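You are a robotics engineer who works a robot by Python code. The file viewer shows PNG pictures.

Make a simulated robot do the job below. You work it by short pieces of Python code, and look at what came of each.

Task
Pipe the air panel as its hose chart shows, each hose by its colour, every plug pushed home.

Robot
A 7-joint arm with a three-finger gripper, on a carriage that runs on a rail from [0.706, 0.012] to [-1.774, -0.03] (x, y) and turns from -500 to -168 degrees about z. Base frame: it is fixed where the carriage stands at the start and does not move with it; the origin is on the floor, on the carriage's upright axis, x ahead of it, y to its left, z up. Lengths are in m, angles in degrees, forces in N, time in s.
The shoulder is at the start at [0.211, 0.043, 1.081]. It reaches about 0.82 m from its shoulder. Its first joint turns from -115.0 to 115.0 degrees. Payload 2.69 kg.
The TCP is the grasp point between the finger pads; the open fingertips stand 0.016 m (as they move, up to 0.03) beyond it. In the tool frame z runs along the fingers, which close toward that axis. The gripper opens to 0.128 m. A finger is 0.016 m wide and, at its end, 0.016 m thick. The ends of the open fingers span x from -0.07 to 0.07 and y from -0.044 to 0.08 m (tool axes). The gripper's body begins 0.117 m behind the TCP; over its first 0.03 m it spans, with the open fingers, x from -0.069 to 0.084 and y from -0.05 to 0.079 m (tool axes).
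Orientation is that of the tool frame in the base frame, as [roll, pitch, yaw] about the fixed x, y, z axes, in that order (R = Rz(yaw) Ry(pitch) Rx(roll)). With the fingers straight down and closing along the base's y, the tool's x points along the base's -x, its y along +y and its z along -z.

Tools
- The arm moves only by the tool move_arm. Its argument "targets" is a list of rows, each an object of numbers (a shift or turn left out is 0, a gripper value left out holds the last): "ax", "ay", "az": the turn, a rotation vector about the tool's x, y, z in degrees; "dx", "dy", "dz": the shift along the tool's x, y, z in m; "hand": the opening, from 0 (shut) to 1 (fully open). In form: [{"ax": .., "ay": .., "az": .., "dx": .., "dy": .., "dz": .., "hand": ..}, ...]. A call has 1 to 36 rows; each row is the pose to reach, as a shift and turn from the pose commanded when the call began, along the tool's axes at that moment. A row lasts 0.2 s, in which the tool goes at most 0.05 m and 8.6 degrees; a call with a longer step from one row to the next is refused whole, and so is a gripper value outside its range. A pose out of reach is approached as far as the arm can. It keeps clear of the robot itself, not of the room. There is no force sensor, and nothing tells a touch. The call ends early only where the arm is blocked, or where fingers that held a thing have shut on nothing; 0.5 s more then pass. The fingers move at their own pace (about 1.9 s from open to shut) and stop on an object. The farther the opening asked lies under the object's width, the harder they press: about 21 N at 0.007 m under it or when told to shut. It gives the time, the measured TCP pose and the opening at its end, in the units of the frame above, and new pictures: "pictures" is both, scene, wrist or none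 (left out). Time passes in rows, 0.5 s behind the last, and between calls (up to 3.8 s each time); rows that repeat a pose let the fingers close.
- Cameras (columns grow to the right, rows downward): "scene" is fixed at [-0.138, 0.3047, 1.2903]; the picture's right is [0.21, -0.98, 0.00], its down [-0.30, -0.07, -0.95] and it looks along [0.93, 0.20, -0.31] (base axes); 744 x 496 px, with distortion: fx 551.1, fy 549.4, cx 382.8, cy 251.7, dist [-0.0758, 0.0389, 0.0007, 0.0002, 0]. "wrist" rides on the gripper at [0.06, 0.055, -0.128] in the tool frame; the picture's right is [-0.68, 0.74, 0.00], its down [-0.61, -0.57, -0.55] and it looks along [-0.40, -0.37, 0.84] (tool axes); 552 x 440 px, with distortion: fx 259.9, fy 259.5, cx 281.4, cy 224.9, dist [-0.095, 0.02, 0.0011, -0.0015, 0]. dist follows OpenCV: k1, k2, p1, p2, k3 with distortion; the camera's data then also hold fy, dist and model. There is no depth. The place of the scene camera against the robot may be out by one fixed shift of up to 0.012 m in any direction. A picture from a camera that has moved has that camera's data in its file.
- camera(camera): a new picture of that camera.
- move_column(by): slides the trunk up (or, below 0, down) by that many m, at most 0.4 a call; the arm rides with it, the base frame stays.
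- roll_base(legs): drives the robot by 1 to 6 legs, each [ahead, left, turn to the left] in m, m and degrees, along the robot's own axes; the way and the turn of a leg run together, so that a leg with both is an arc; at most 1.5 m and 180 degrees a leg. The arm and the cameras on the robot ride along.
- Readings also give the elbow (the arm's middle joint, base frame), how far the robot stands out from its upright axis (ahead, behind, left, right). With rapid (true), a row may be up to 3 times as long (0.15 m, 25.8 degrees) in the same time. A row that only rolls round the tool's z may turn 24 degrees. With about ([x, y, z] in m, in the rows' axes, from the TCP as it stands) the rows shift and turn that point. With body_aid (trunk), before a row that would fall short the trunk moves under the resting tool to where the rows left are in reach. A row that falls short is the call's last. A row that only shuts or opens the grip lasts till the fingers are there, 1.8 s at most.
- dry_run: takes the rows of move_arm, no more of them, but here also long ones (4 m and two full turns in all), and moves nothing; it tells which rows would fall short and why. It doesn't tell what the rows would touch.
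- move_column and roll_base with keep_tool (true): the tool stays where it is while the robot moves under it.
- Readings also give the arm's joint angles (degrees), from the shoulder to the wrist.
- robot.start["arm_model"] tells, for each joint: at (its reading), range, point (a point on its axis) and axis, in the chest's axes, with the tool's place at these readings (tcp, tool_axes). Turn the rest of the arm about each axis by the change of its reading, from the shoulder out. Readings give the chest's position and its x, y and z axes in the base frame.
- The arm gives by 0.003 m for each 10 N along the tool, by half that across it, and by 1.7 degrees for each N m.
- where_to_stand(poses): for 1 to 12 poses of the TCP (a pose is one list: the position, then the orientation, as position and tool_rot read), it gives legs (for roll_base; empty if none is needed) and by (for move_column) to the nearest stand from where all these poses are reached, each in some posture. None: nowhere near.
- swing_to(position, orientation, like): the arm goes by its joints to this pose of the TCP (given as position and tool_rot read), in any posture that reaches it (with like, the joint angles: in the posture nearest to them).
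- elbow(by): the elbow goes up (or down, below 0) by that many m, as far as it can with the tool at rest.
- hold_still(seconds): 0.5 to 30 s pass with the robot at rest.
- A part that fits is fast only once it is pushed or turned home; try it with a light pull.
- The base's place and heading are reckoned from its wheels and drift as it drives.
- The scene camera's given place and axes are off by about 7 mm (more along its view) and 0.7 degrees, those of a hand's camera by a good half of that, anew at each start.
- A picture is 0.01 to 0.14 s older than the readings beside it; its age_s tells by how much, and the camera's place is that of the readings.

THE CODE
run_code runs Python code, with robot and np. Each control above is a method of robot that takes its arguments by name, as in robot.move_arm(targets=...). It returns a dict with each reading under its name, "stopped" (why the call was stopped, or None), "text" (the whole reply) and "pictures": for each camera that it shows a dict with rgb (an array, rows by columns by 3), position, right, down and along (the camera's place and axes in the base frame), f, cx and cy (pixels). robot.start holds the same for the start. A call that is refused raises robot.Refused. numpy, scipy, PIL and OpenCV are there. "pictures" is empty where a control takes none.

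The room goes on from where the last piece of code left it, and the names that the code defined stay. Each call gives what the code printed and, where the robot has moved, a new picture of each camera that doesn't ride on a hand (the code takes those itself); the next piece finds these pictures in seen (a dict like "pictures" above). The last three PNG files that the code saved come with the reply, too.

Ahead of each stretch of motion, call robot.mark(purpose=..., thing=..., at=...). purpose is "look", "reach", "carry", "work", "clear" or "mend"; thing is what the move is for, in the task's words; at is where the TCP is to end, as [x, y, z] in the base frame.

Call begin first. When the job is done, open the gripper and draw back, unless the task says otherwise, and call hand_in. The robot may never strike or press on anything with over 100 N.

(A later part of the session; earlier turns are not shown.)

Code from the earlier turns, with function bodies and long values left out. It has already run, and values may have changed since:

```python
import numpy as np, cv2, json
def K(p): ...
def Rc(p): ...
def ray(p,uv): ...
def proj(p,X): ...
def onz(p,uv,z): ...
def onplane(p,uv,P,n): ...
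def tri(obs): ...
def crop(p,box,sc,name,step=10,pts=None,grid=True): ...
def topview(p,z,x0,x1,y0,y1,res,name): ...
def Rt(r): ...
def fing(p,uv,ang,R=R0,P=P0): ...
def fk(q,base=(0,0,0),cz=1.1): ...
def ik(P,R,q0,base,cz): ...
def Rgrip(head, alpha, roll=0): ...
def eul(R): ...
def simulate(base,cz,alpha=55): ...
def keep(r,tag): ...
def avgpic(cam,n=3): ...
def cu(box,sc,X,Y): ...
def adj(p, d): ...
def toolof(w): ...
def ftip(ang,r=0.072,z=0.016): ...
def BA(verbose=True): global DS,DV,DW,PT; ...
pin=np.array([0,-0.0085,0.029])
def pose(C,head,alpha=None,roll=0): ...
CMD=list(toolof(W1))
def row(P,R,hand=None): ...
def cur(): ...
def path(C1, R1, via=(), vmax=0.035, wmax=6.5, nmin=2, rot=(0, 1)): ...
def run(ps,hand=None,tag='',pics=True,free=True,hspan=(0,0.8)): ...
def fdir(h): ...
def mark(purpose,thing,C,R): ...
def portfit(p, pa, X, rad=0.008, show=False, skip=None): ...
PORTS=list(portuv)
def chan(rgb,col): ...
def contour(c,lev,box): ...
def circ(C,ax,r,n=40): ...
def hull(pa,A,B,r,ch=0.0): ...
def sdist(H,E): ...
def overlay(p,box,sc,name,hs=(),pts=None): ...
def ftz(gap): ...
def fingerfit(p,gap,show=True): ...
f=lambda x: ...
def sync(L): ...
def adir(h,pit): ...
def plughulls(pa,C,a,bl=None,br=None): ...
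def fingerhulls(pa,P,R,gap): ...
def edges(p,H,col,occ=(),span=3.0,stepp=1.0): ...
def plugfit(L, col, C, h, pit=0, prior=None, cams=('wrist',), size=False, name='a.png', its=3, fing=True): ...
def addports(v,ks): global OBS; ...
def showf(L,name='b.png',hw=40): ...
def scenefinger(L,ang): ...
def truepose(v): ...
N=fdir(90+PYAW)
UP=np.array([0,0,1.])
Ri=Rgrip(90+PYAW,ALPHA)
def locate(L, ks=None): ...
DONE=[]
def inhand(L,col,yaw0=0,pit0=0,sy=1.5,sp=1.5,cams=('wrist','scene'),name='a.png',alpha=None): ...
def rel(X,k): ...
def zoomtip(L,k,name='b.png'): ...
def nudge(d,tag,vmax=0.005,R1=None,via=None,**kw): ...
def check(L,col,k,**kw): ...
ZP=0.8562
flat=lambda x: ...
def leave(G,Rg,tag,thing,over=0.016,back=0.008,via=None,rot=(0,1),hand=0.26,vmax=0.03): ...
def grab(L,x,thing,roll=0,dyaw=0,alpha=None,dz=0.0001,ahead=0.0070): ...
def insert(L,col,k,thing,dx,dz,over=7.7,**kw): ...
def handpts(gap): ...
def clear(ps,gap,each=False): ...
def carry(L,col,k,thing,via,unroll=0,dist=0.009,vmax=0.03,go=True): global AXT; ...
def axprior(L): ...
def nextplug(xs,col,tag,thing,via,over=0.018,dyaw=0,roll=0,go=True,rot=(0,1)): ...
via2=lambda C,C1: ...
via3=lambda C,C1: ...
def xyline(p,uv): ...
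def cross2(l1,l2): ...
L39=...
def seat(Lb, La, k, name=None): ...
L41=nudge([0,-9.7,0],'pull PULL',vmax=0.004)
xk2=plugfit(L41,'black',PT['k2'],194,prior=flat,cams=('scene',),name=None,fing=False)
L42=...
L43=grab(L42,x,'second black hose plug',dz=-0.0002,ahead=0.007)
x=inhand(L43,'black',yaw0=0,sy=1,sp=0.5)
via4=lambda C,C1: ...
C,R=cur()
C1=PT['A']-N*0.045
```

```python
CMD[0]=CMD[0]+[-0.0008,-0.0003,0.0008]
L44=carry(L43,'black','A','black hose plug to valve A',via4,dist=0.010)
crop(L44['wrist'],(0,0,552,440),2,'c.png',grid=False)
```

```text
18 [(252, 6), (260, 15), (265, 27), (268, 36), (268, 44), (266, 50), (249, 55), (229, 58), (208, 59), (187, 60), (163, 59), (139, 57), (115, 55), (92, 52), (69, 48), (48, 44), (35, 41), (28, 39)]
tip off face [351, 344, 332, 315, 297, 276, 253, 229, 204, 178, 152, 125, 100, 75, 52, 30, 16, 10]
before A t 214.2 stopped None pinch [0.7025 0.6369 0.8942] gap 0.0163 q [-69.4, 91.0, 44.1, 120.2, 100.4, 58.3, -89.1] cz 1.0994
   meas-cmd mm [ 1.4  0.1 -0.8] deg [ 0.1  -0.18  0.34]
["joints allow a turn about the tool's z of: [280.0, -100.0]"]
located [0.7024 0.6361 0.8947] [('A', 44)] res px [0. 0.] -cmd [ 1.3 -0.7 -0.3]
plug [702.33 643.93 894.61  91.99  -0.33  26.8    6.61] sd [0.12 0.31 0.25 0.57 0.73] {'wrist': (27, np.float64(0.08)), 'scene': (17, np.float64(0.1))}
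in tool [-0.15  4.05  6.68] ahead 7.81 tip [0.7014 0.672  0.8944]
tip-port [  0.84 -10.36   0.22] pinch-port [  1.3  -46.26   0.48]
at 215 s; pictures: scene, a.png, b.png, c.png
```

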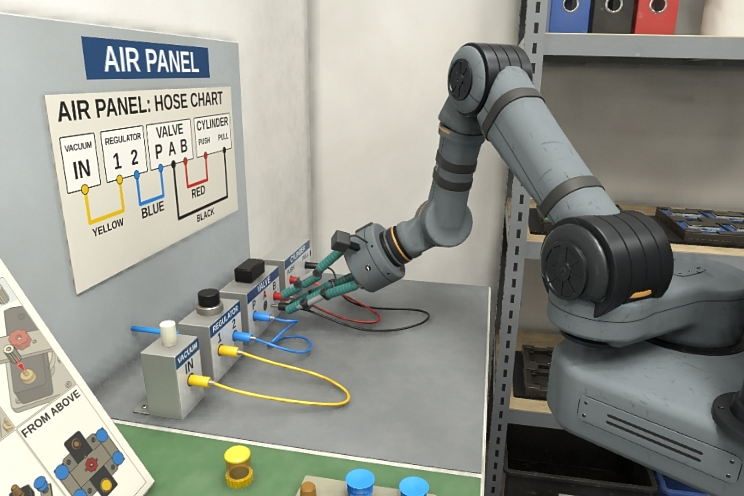

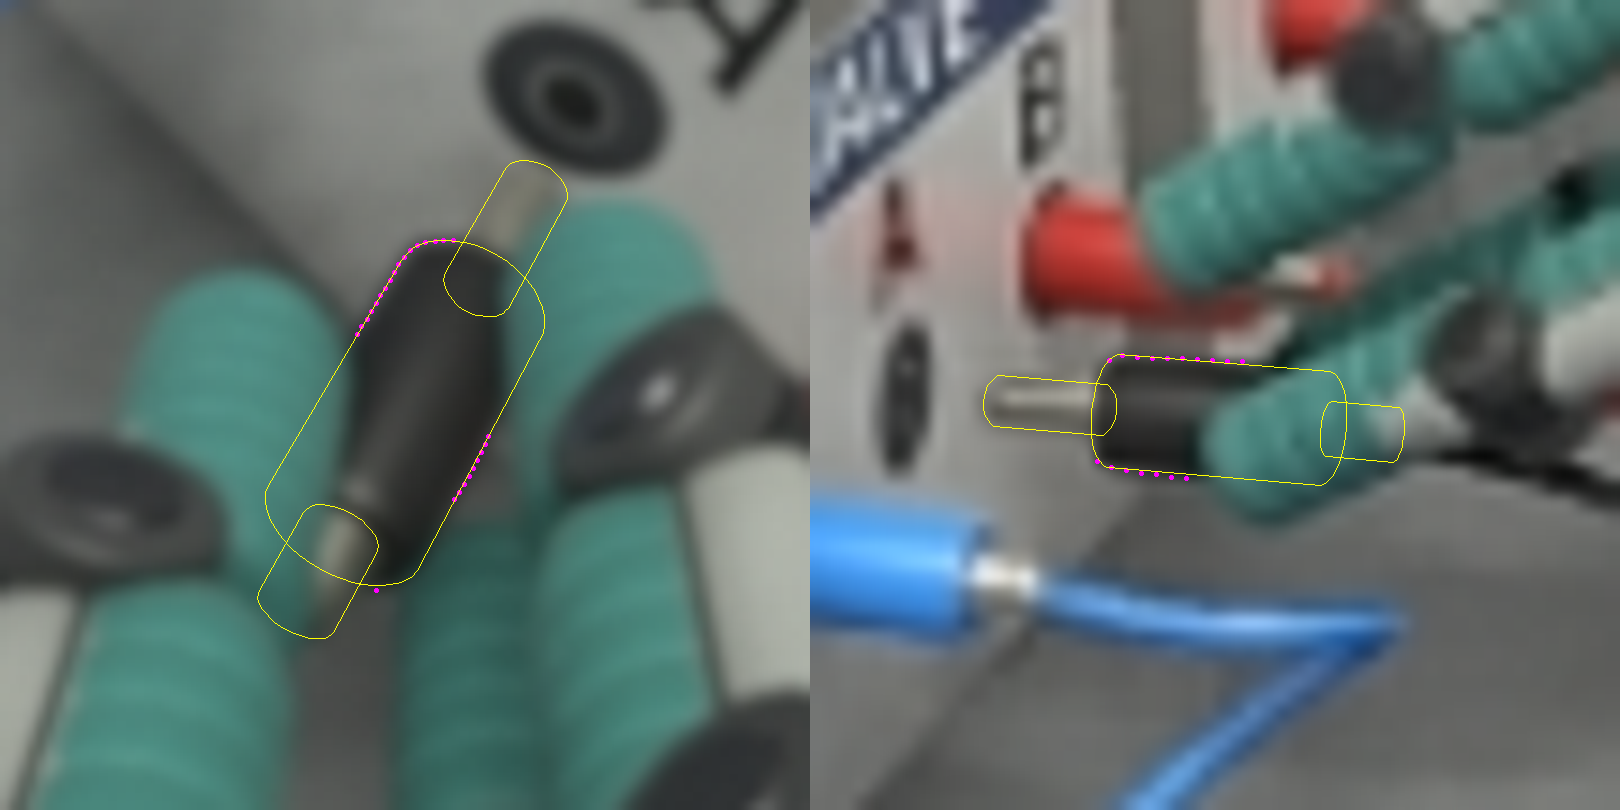

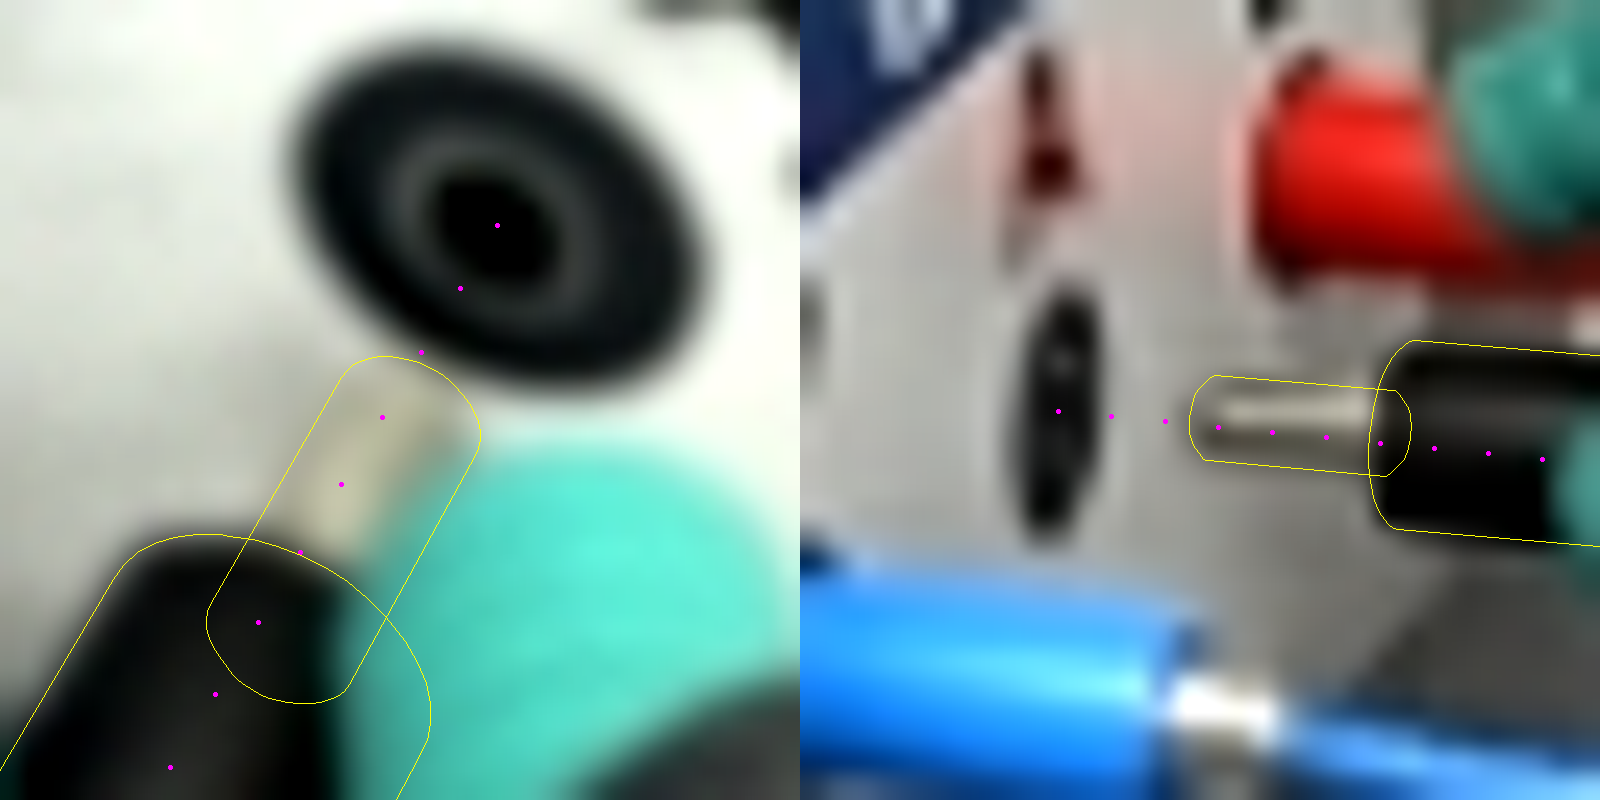

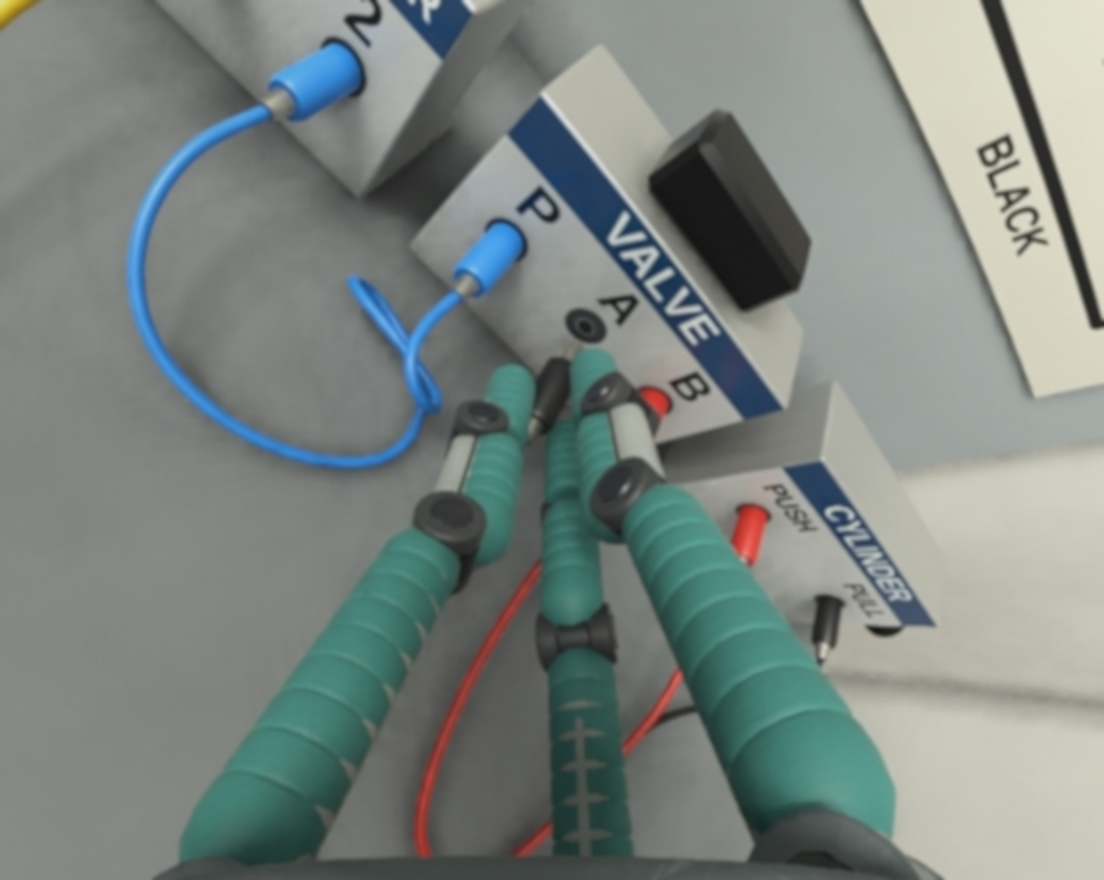

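```python
L45=insert(L44,'black','A','black hose plug into valve A',-0.9,0.0,over=8.2,**axprior(L44))
seat(L44,L45,'A','a.png')
```

```text
enter A t 216.7 stopped None pinch [0.6994 0.6536 0.8952] gap 0.0168 q [-69.2, 87.9, 44.6, 118.0, 103.1, 56.1, -86.9] cz 1.0995
   meas-cmd mm [-0.6 -0.9  0.3] deg [-0.13 -0.19 -0.05]
["joints allow a turn about the tool's z of: [280.0, -110.0]"]
located [0.6999 0.6534 0.8945] [] res px [] -cmd [-0.1 -1.1 -0.4]
depth 7.0
home A t 218.6 stopped None pinch [0.6991 0.6615 0.8956] gap 0.0165 q [-68.4, 85.5, 44.9, 116.4, 104.1, 54.1, -84.8] cz 1.0982
   meas-cmd mm [-0.6 -8.2  1.4] deg [-0.8  -0.12 -0.08]
["joints allow a turn about the tool's z of: [280.0, -110.0]"]
located [0.6996 0.6614 0.8944] [] res px [] -cmd [-0.1 -8.3  0.3]
plug [699.17 670.93 895.22  92.72  -1.29  26.8    6.6 ] sd [0.15 0.46 0.28 0.93 1.19] {'wrist': (28, np.float64(0.28)), 'scene': (18, np.float64(0.1))}
in tool [0.22 5.81 7.59] ahead 9.51 tip [0.6978 0.699  0.8946]
tip-port [-2.25 16.68  0.36] front 1.98 pinch-port [ -1.08 -20.93   0.23]
A gap if no slip -0.55 off px 0.71 15
at 219 s; pictures: scene, b.png, c.png, a.png
```

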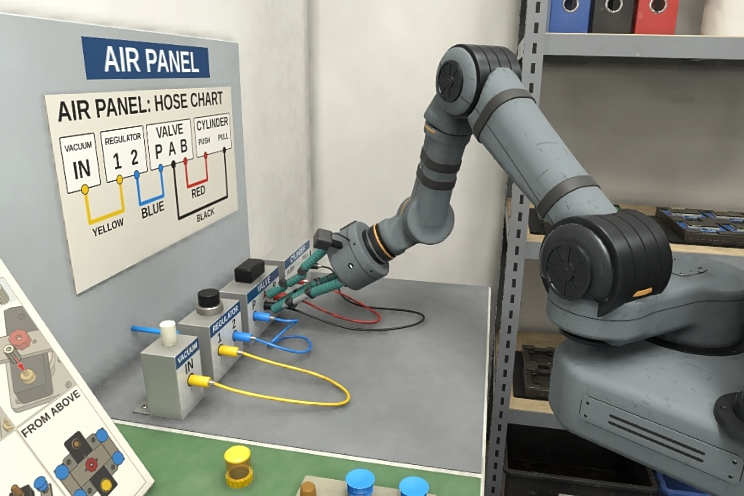

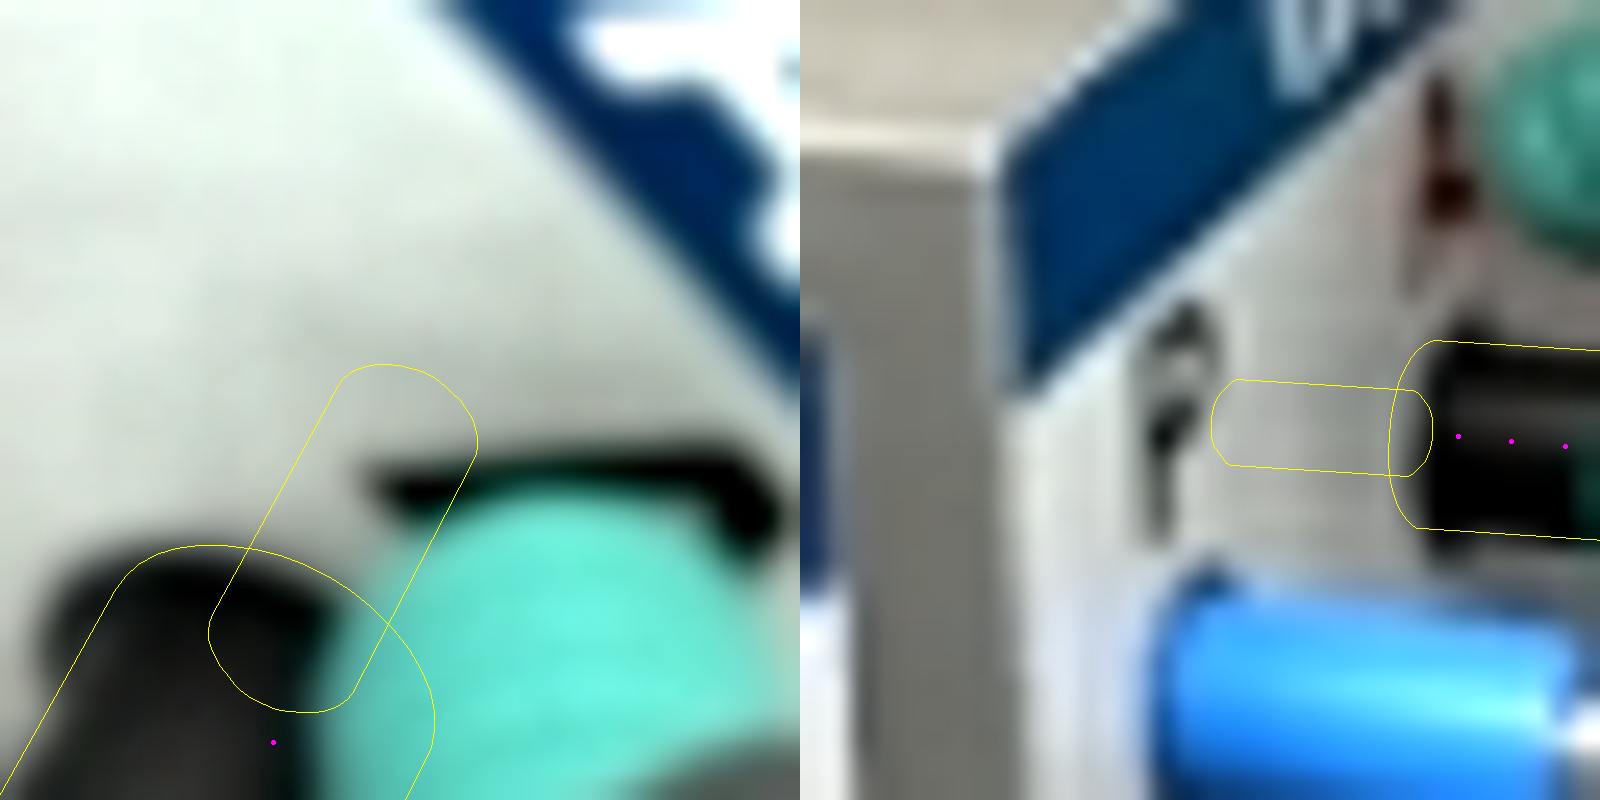

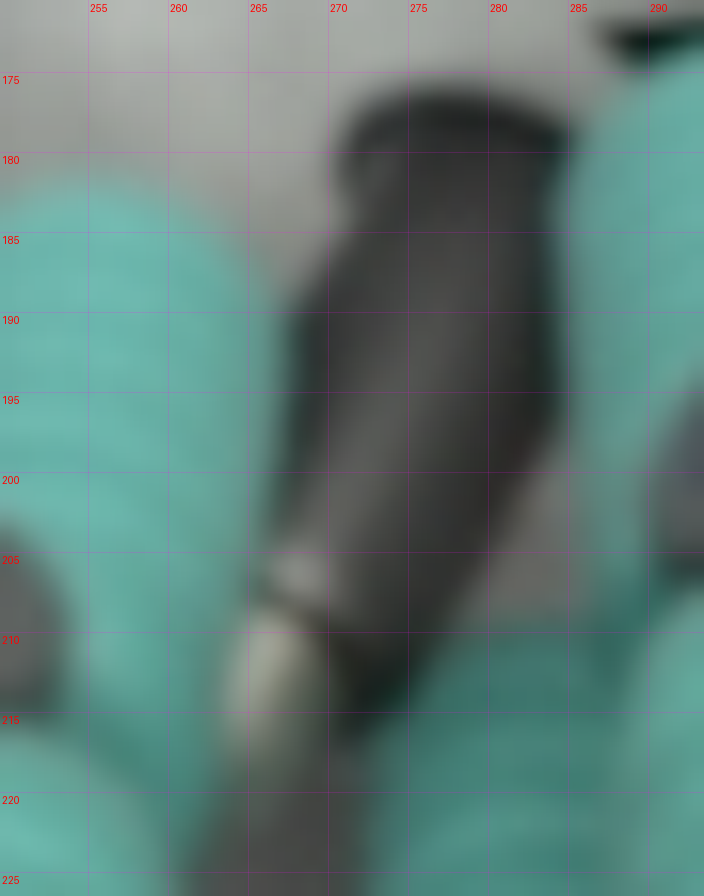

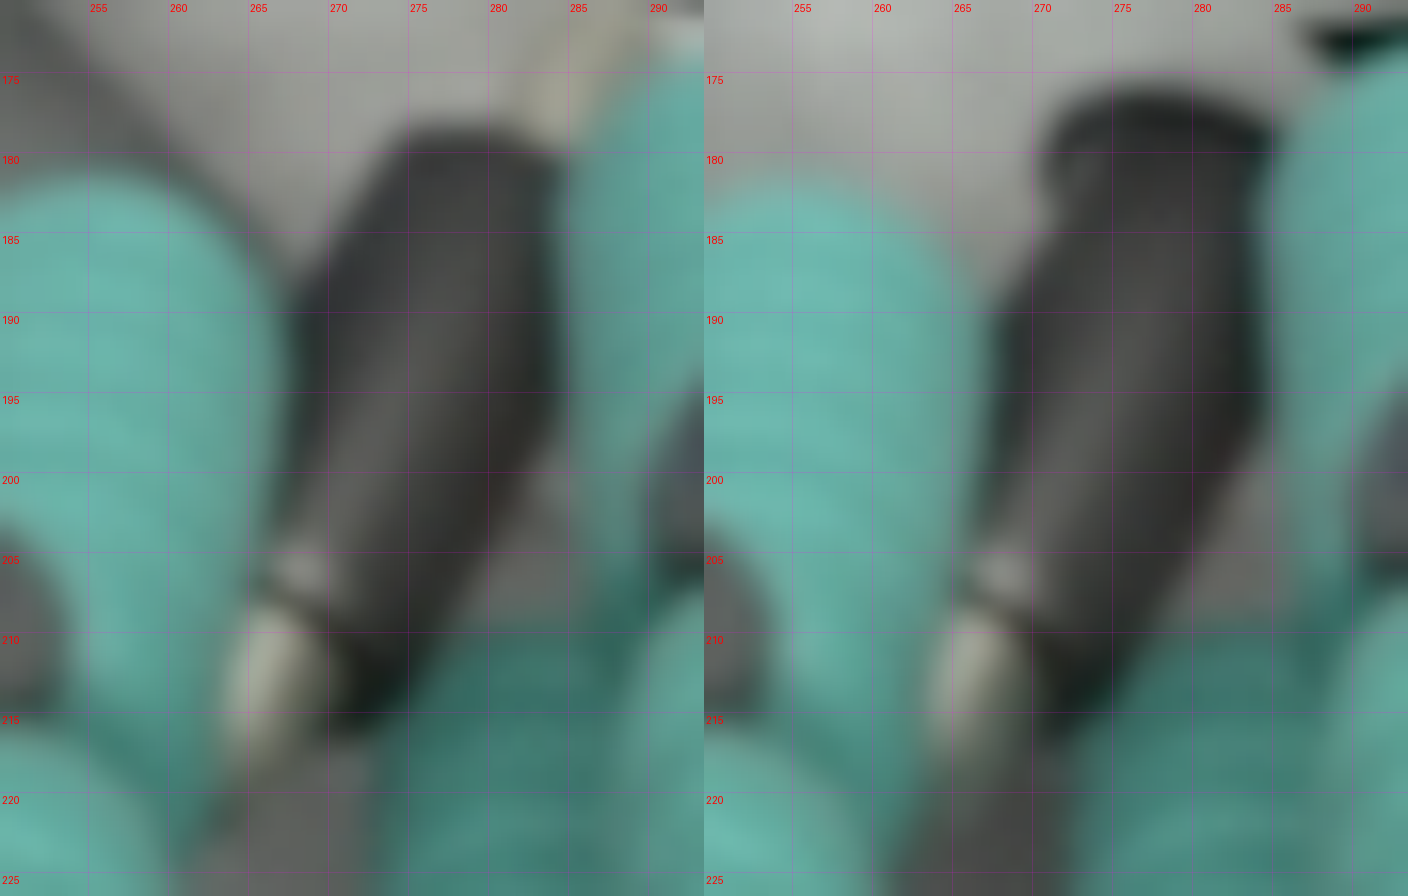

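```python
L46=nudge([0,-10.2,0],'pull A',vmax=0.004);locate(L46,['PULL']);print(rel(L46['C'],'A'));seat(L44,L46,'A','c.png')
C,R=cur();CE=np.array([0.71,0.555,1.04]);RE=Rgrip(92,35)
print(robot.dry_run(targets=[row(C-N*0.025+UP*0.018-R@pin,R),row(CE-RE@pin,RE)])['text'])
```

```text
pull A t 222.4 stopped None pinch [0.7003 0.6622 0.8954] gap 0.0165 q [-69.1, 86.8, 45.2, 116.9, 104.1, 55.7, -86.5] cz 1.0987
   meas-cmd mm [0.4 2.3 0.9] deg [ 0.06 -0.21 -0.14]
["joints allow a turn about the tool's z of: [280.0, -110.0]"]
located [0.7003 0.6615 0.8942] [('PULL', 39)] res px [-0.  0.] -cmd [ 0.3  1.7 -0.3]
[ -0.44 -20.85  -0.02]
A gap if no slip -0.85 off px 0.85 15
every row is in reach
at 224 s; pictures: scene, c.png
```

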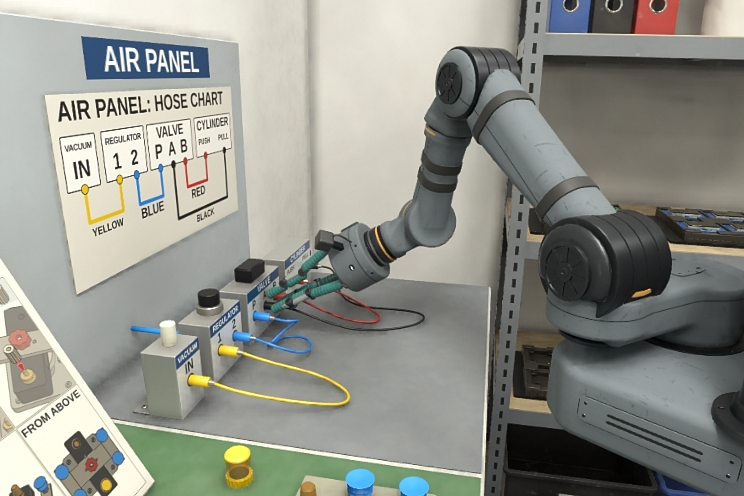

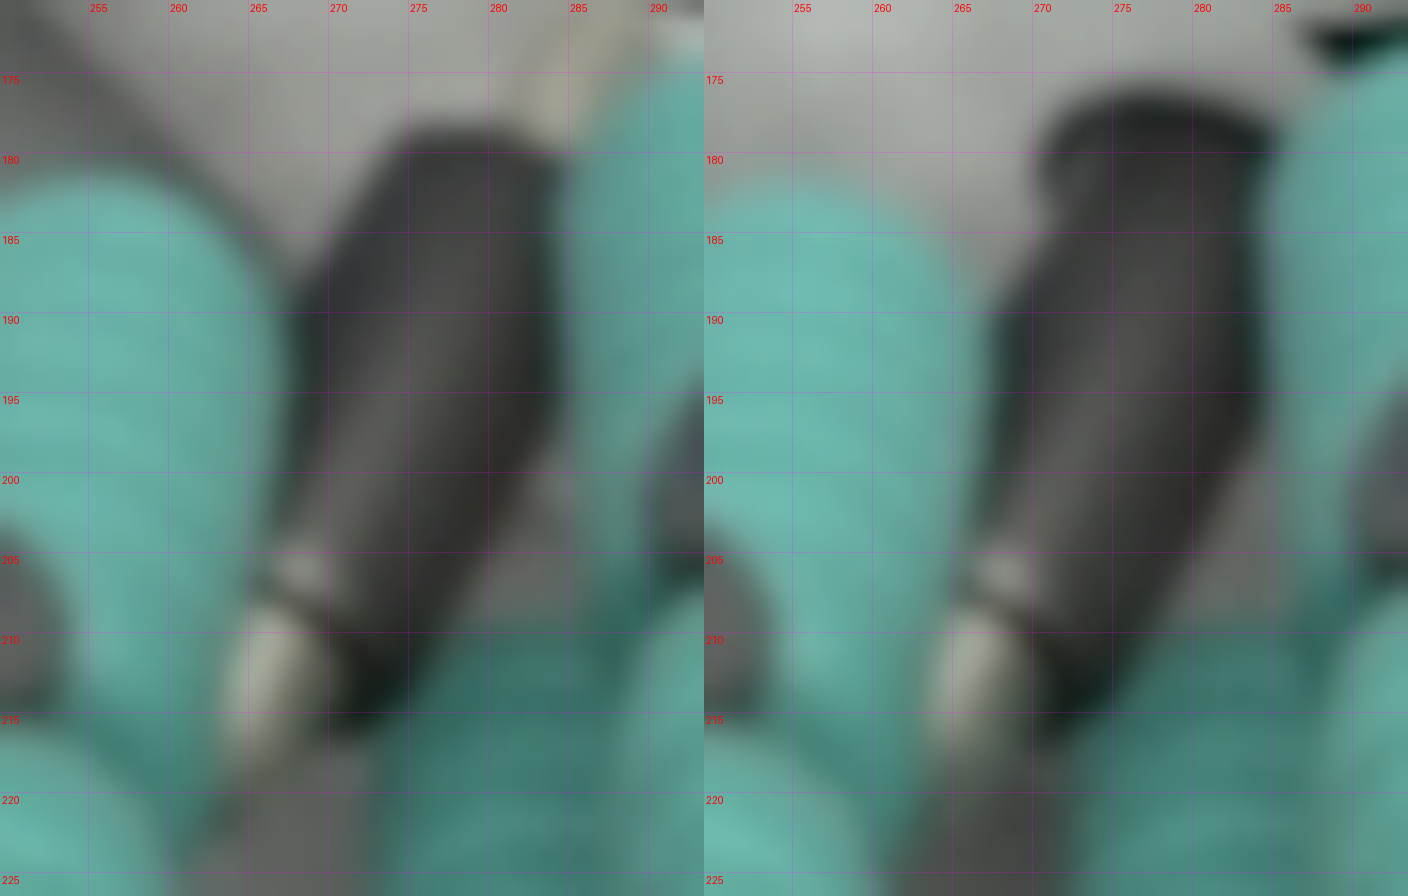

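```python
mark('clear','black hose plug',CE,RE)
ps=[(CMD[0].copy(),CMD[1].copy())]+path(CE,RE,via=[C-N*0.05+UP*0.04],vmax=0.022);n=len(ps)
hs=[0.205+(1-0.205)*np.clip((i-4)/(n-5),0,1) for i in range(n)]
cl=[clear([p_],h*0.128)[0] for p_,h in zip(ps,hs)];print(cl)
if min(c[0] for c in cl[1:])>=3:
    L47=run(ps,hand=hs,tag='clear')
    crop(L47['wrist'],(0,0,552,440),3,'a.png',grid=False)
    Sc=adj(L47['scene'],DS)
    overlay(L47['scene'],(170,235,345,405),8,'b.png',[plughulls(Sc,PT[k]-N*0.0136,N,0.0272,0.007)[0] for k in PORTS])
    print(robot.camera(camera='wrist')['text'])
```

```text
[(2, 36), (7, 41), (15, 50), (29, 65), (45, 80), (54, 94), (68, 109), (85, 124), (103, 141), (123, 160), (139, 173), (149, 181)]
clear t 226.8 stopped None pinch [0.7096 0.556  1.0405] gap 0.1281 q [-42.9, 60.4, 1.3, 118.8, 26.2, 50.4, 1.1] cz 1.0986
   meas-cmd mm [-0.6  1.1  0.6] deg [-0.26 -0.24 -0.23]
["joints allow a turn about the tool's z of: [170.0, -240.0]"]
taken
at 227 s; pictures: scene, a.png, b.png
```

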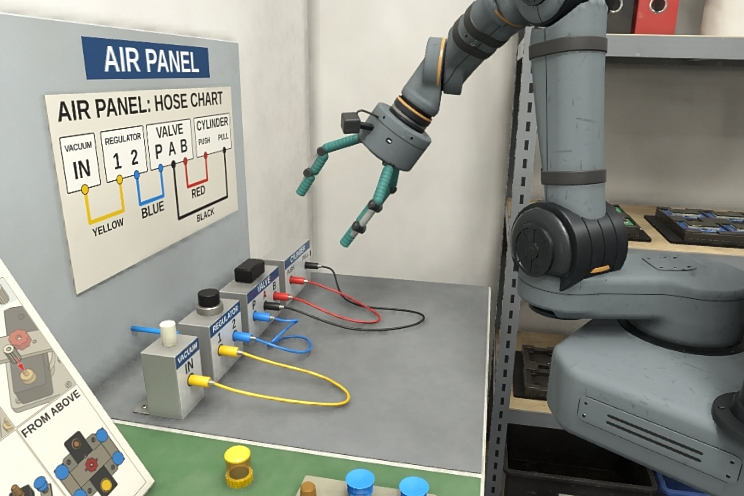

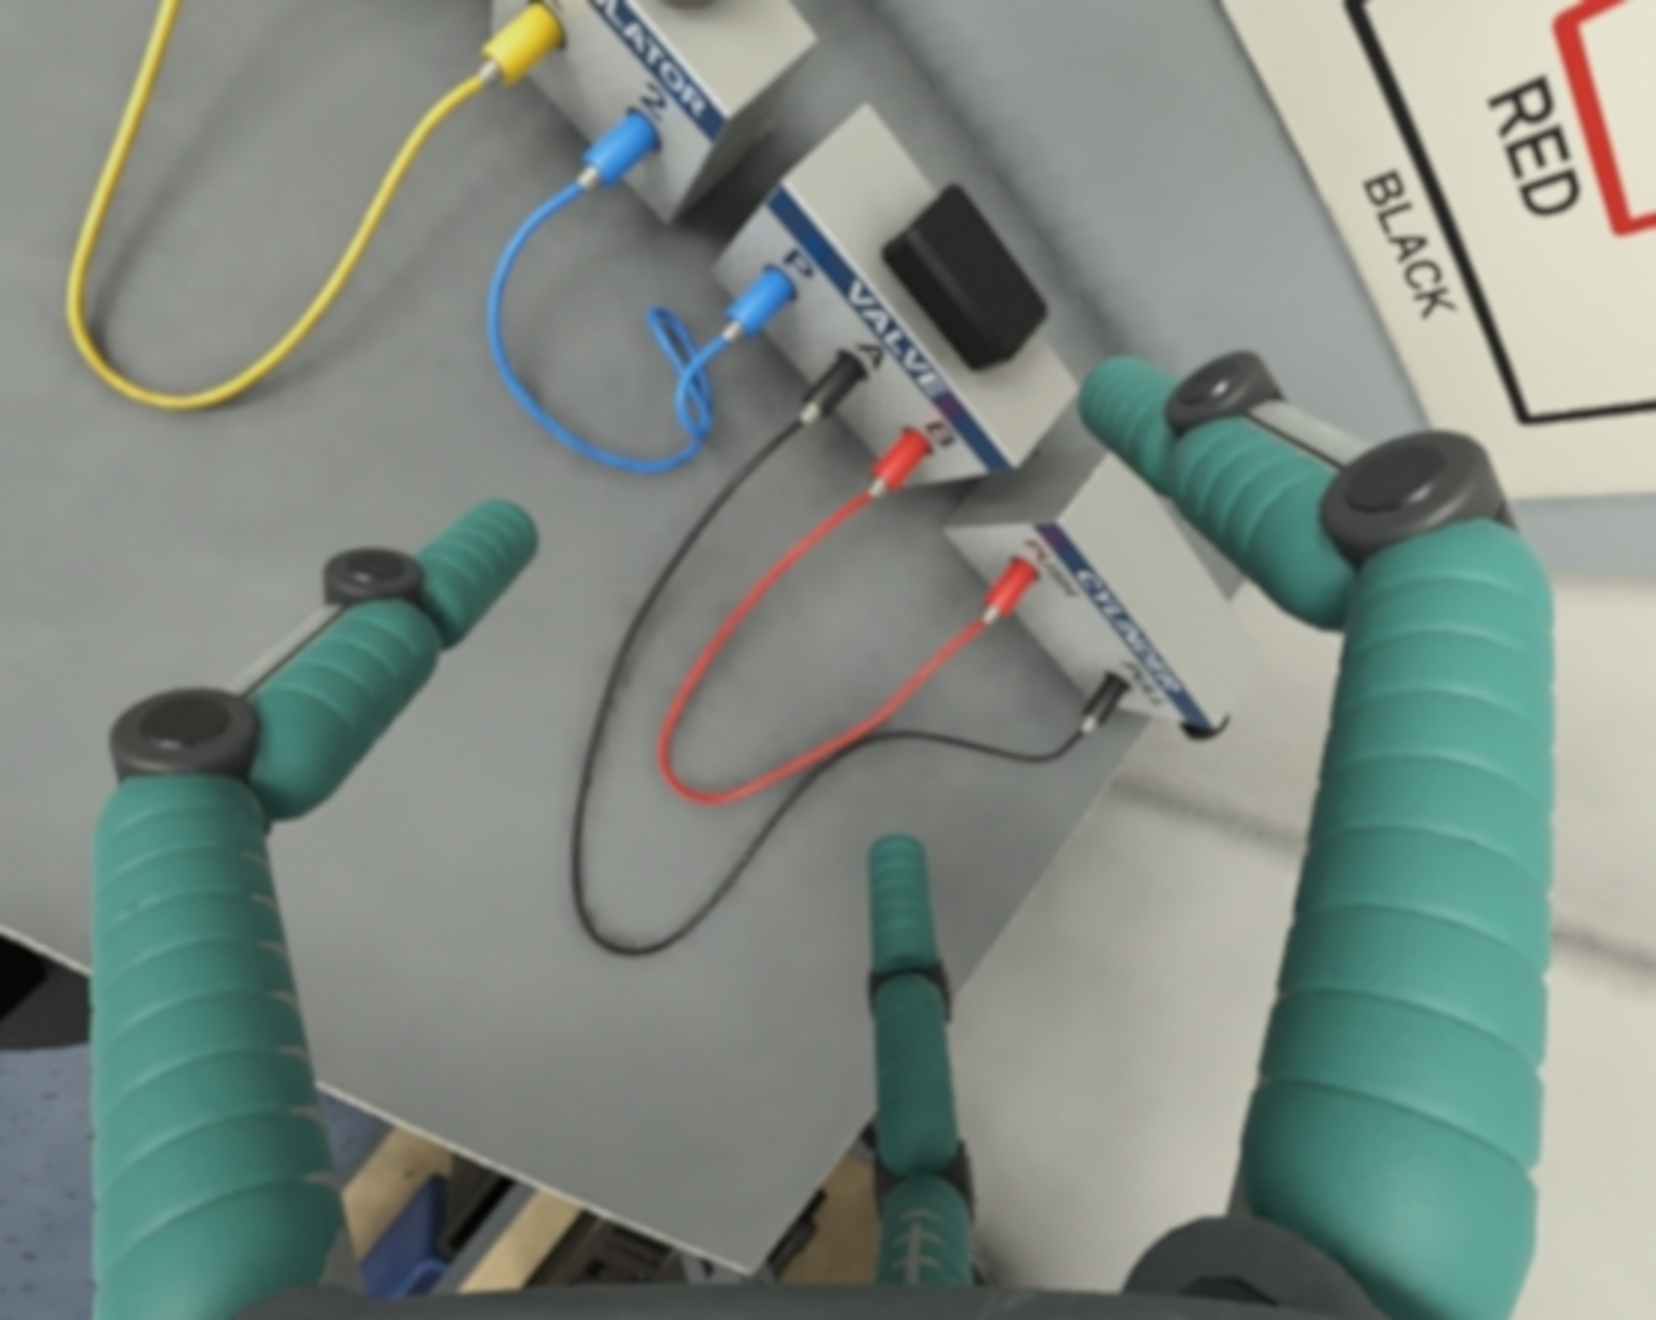

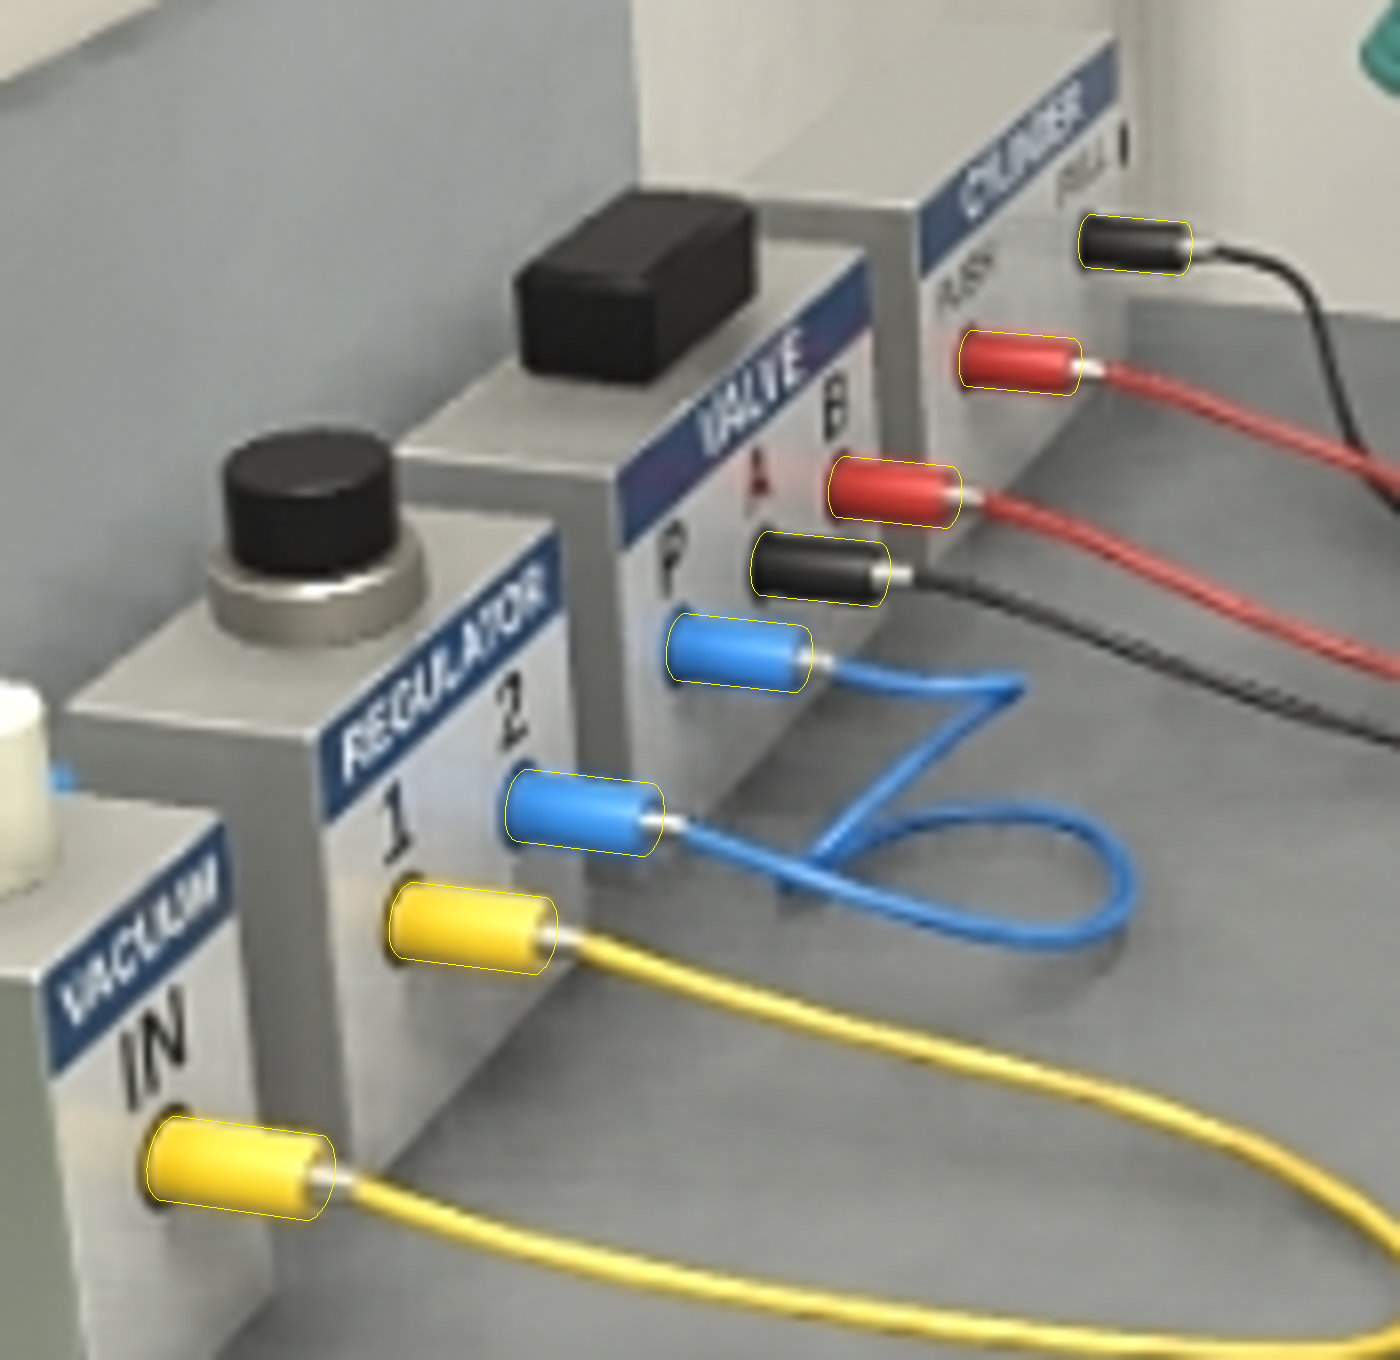

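Request:
hand_in()

```text
Handed in.
```

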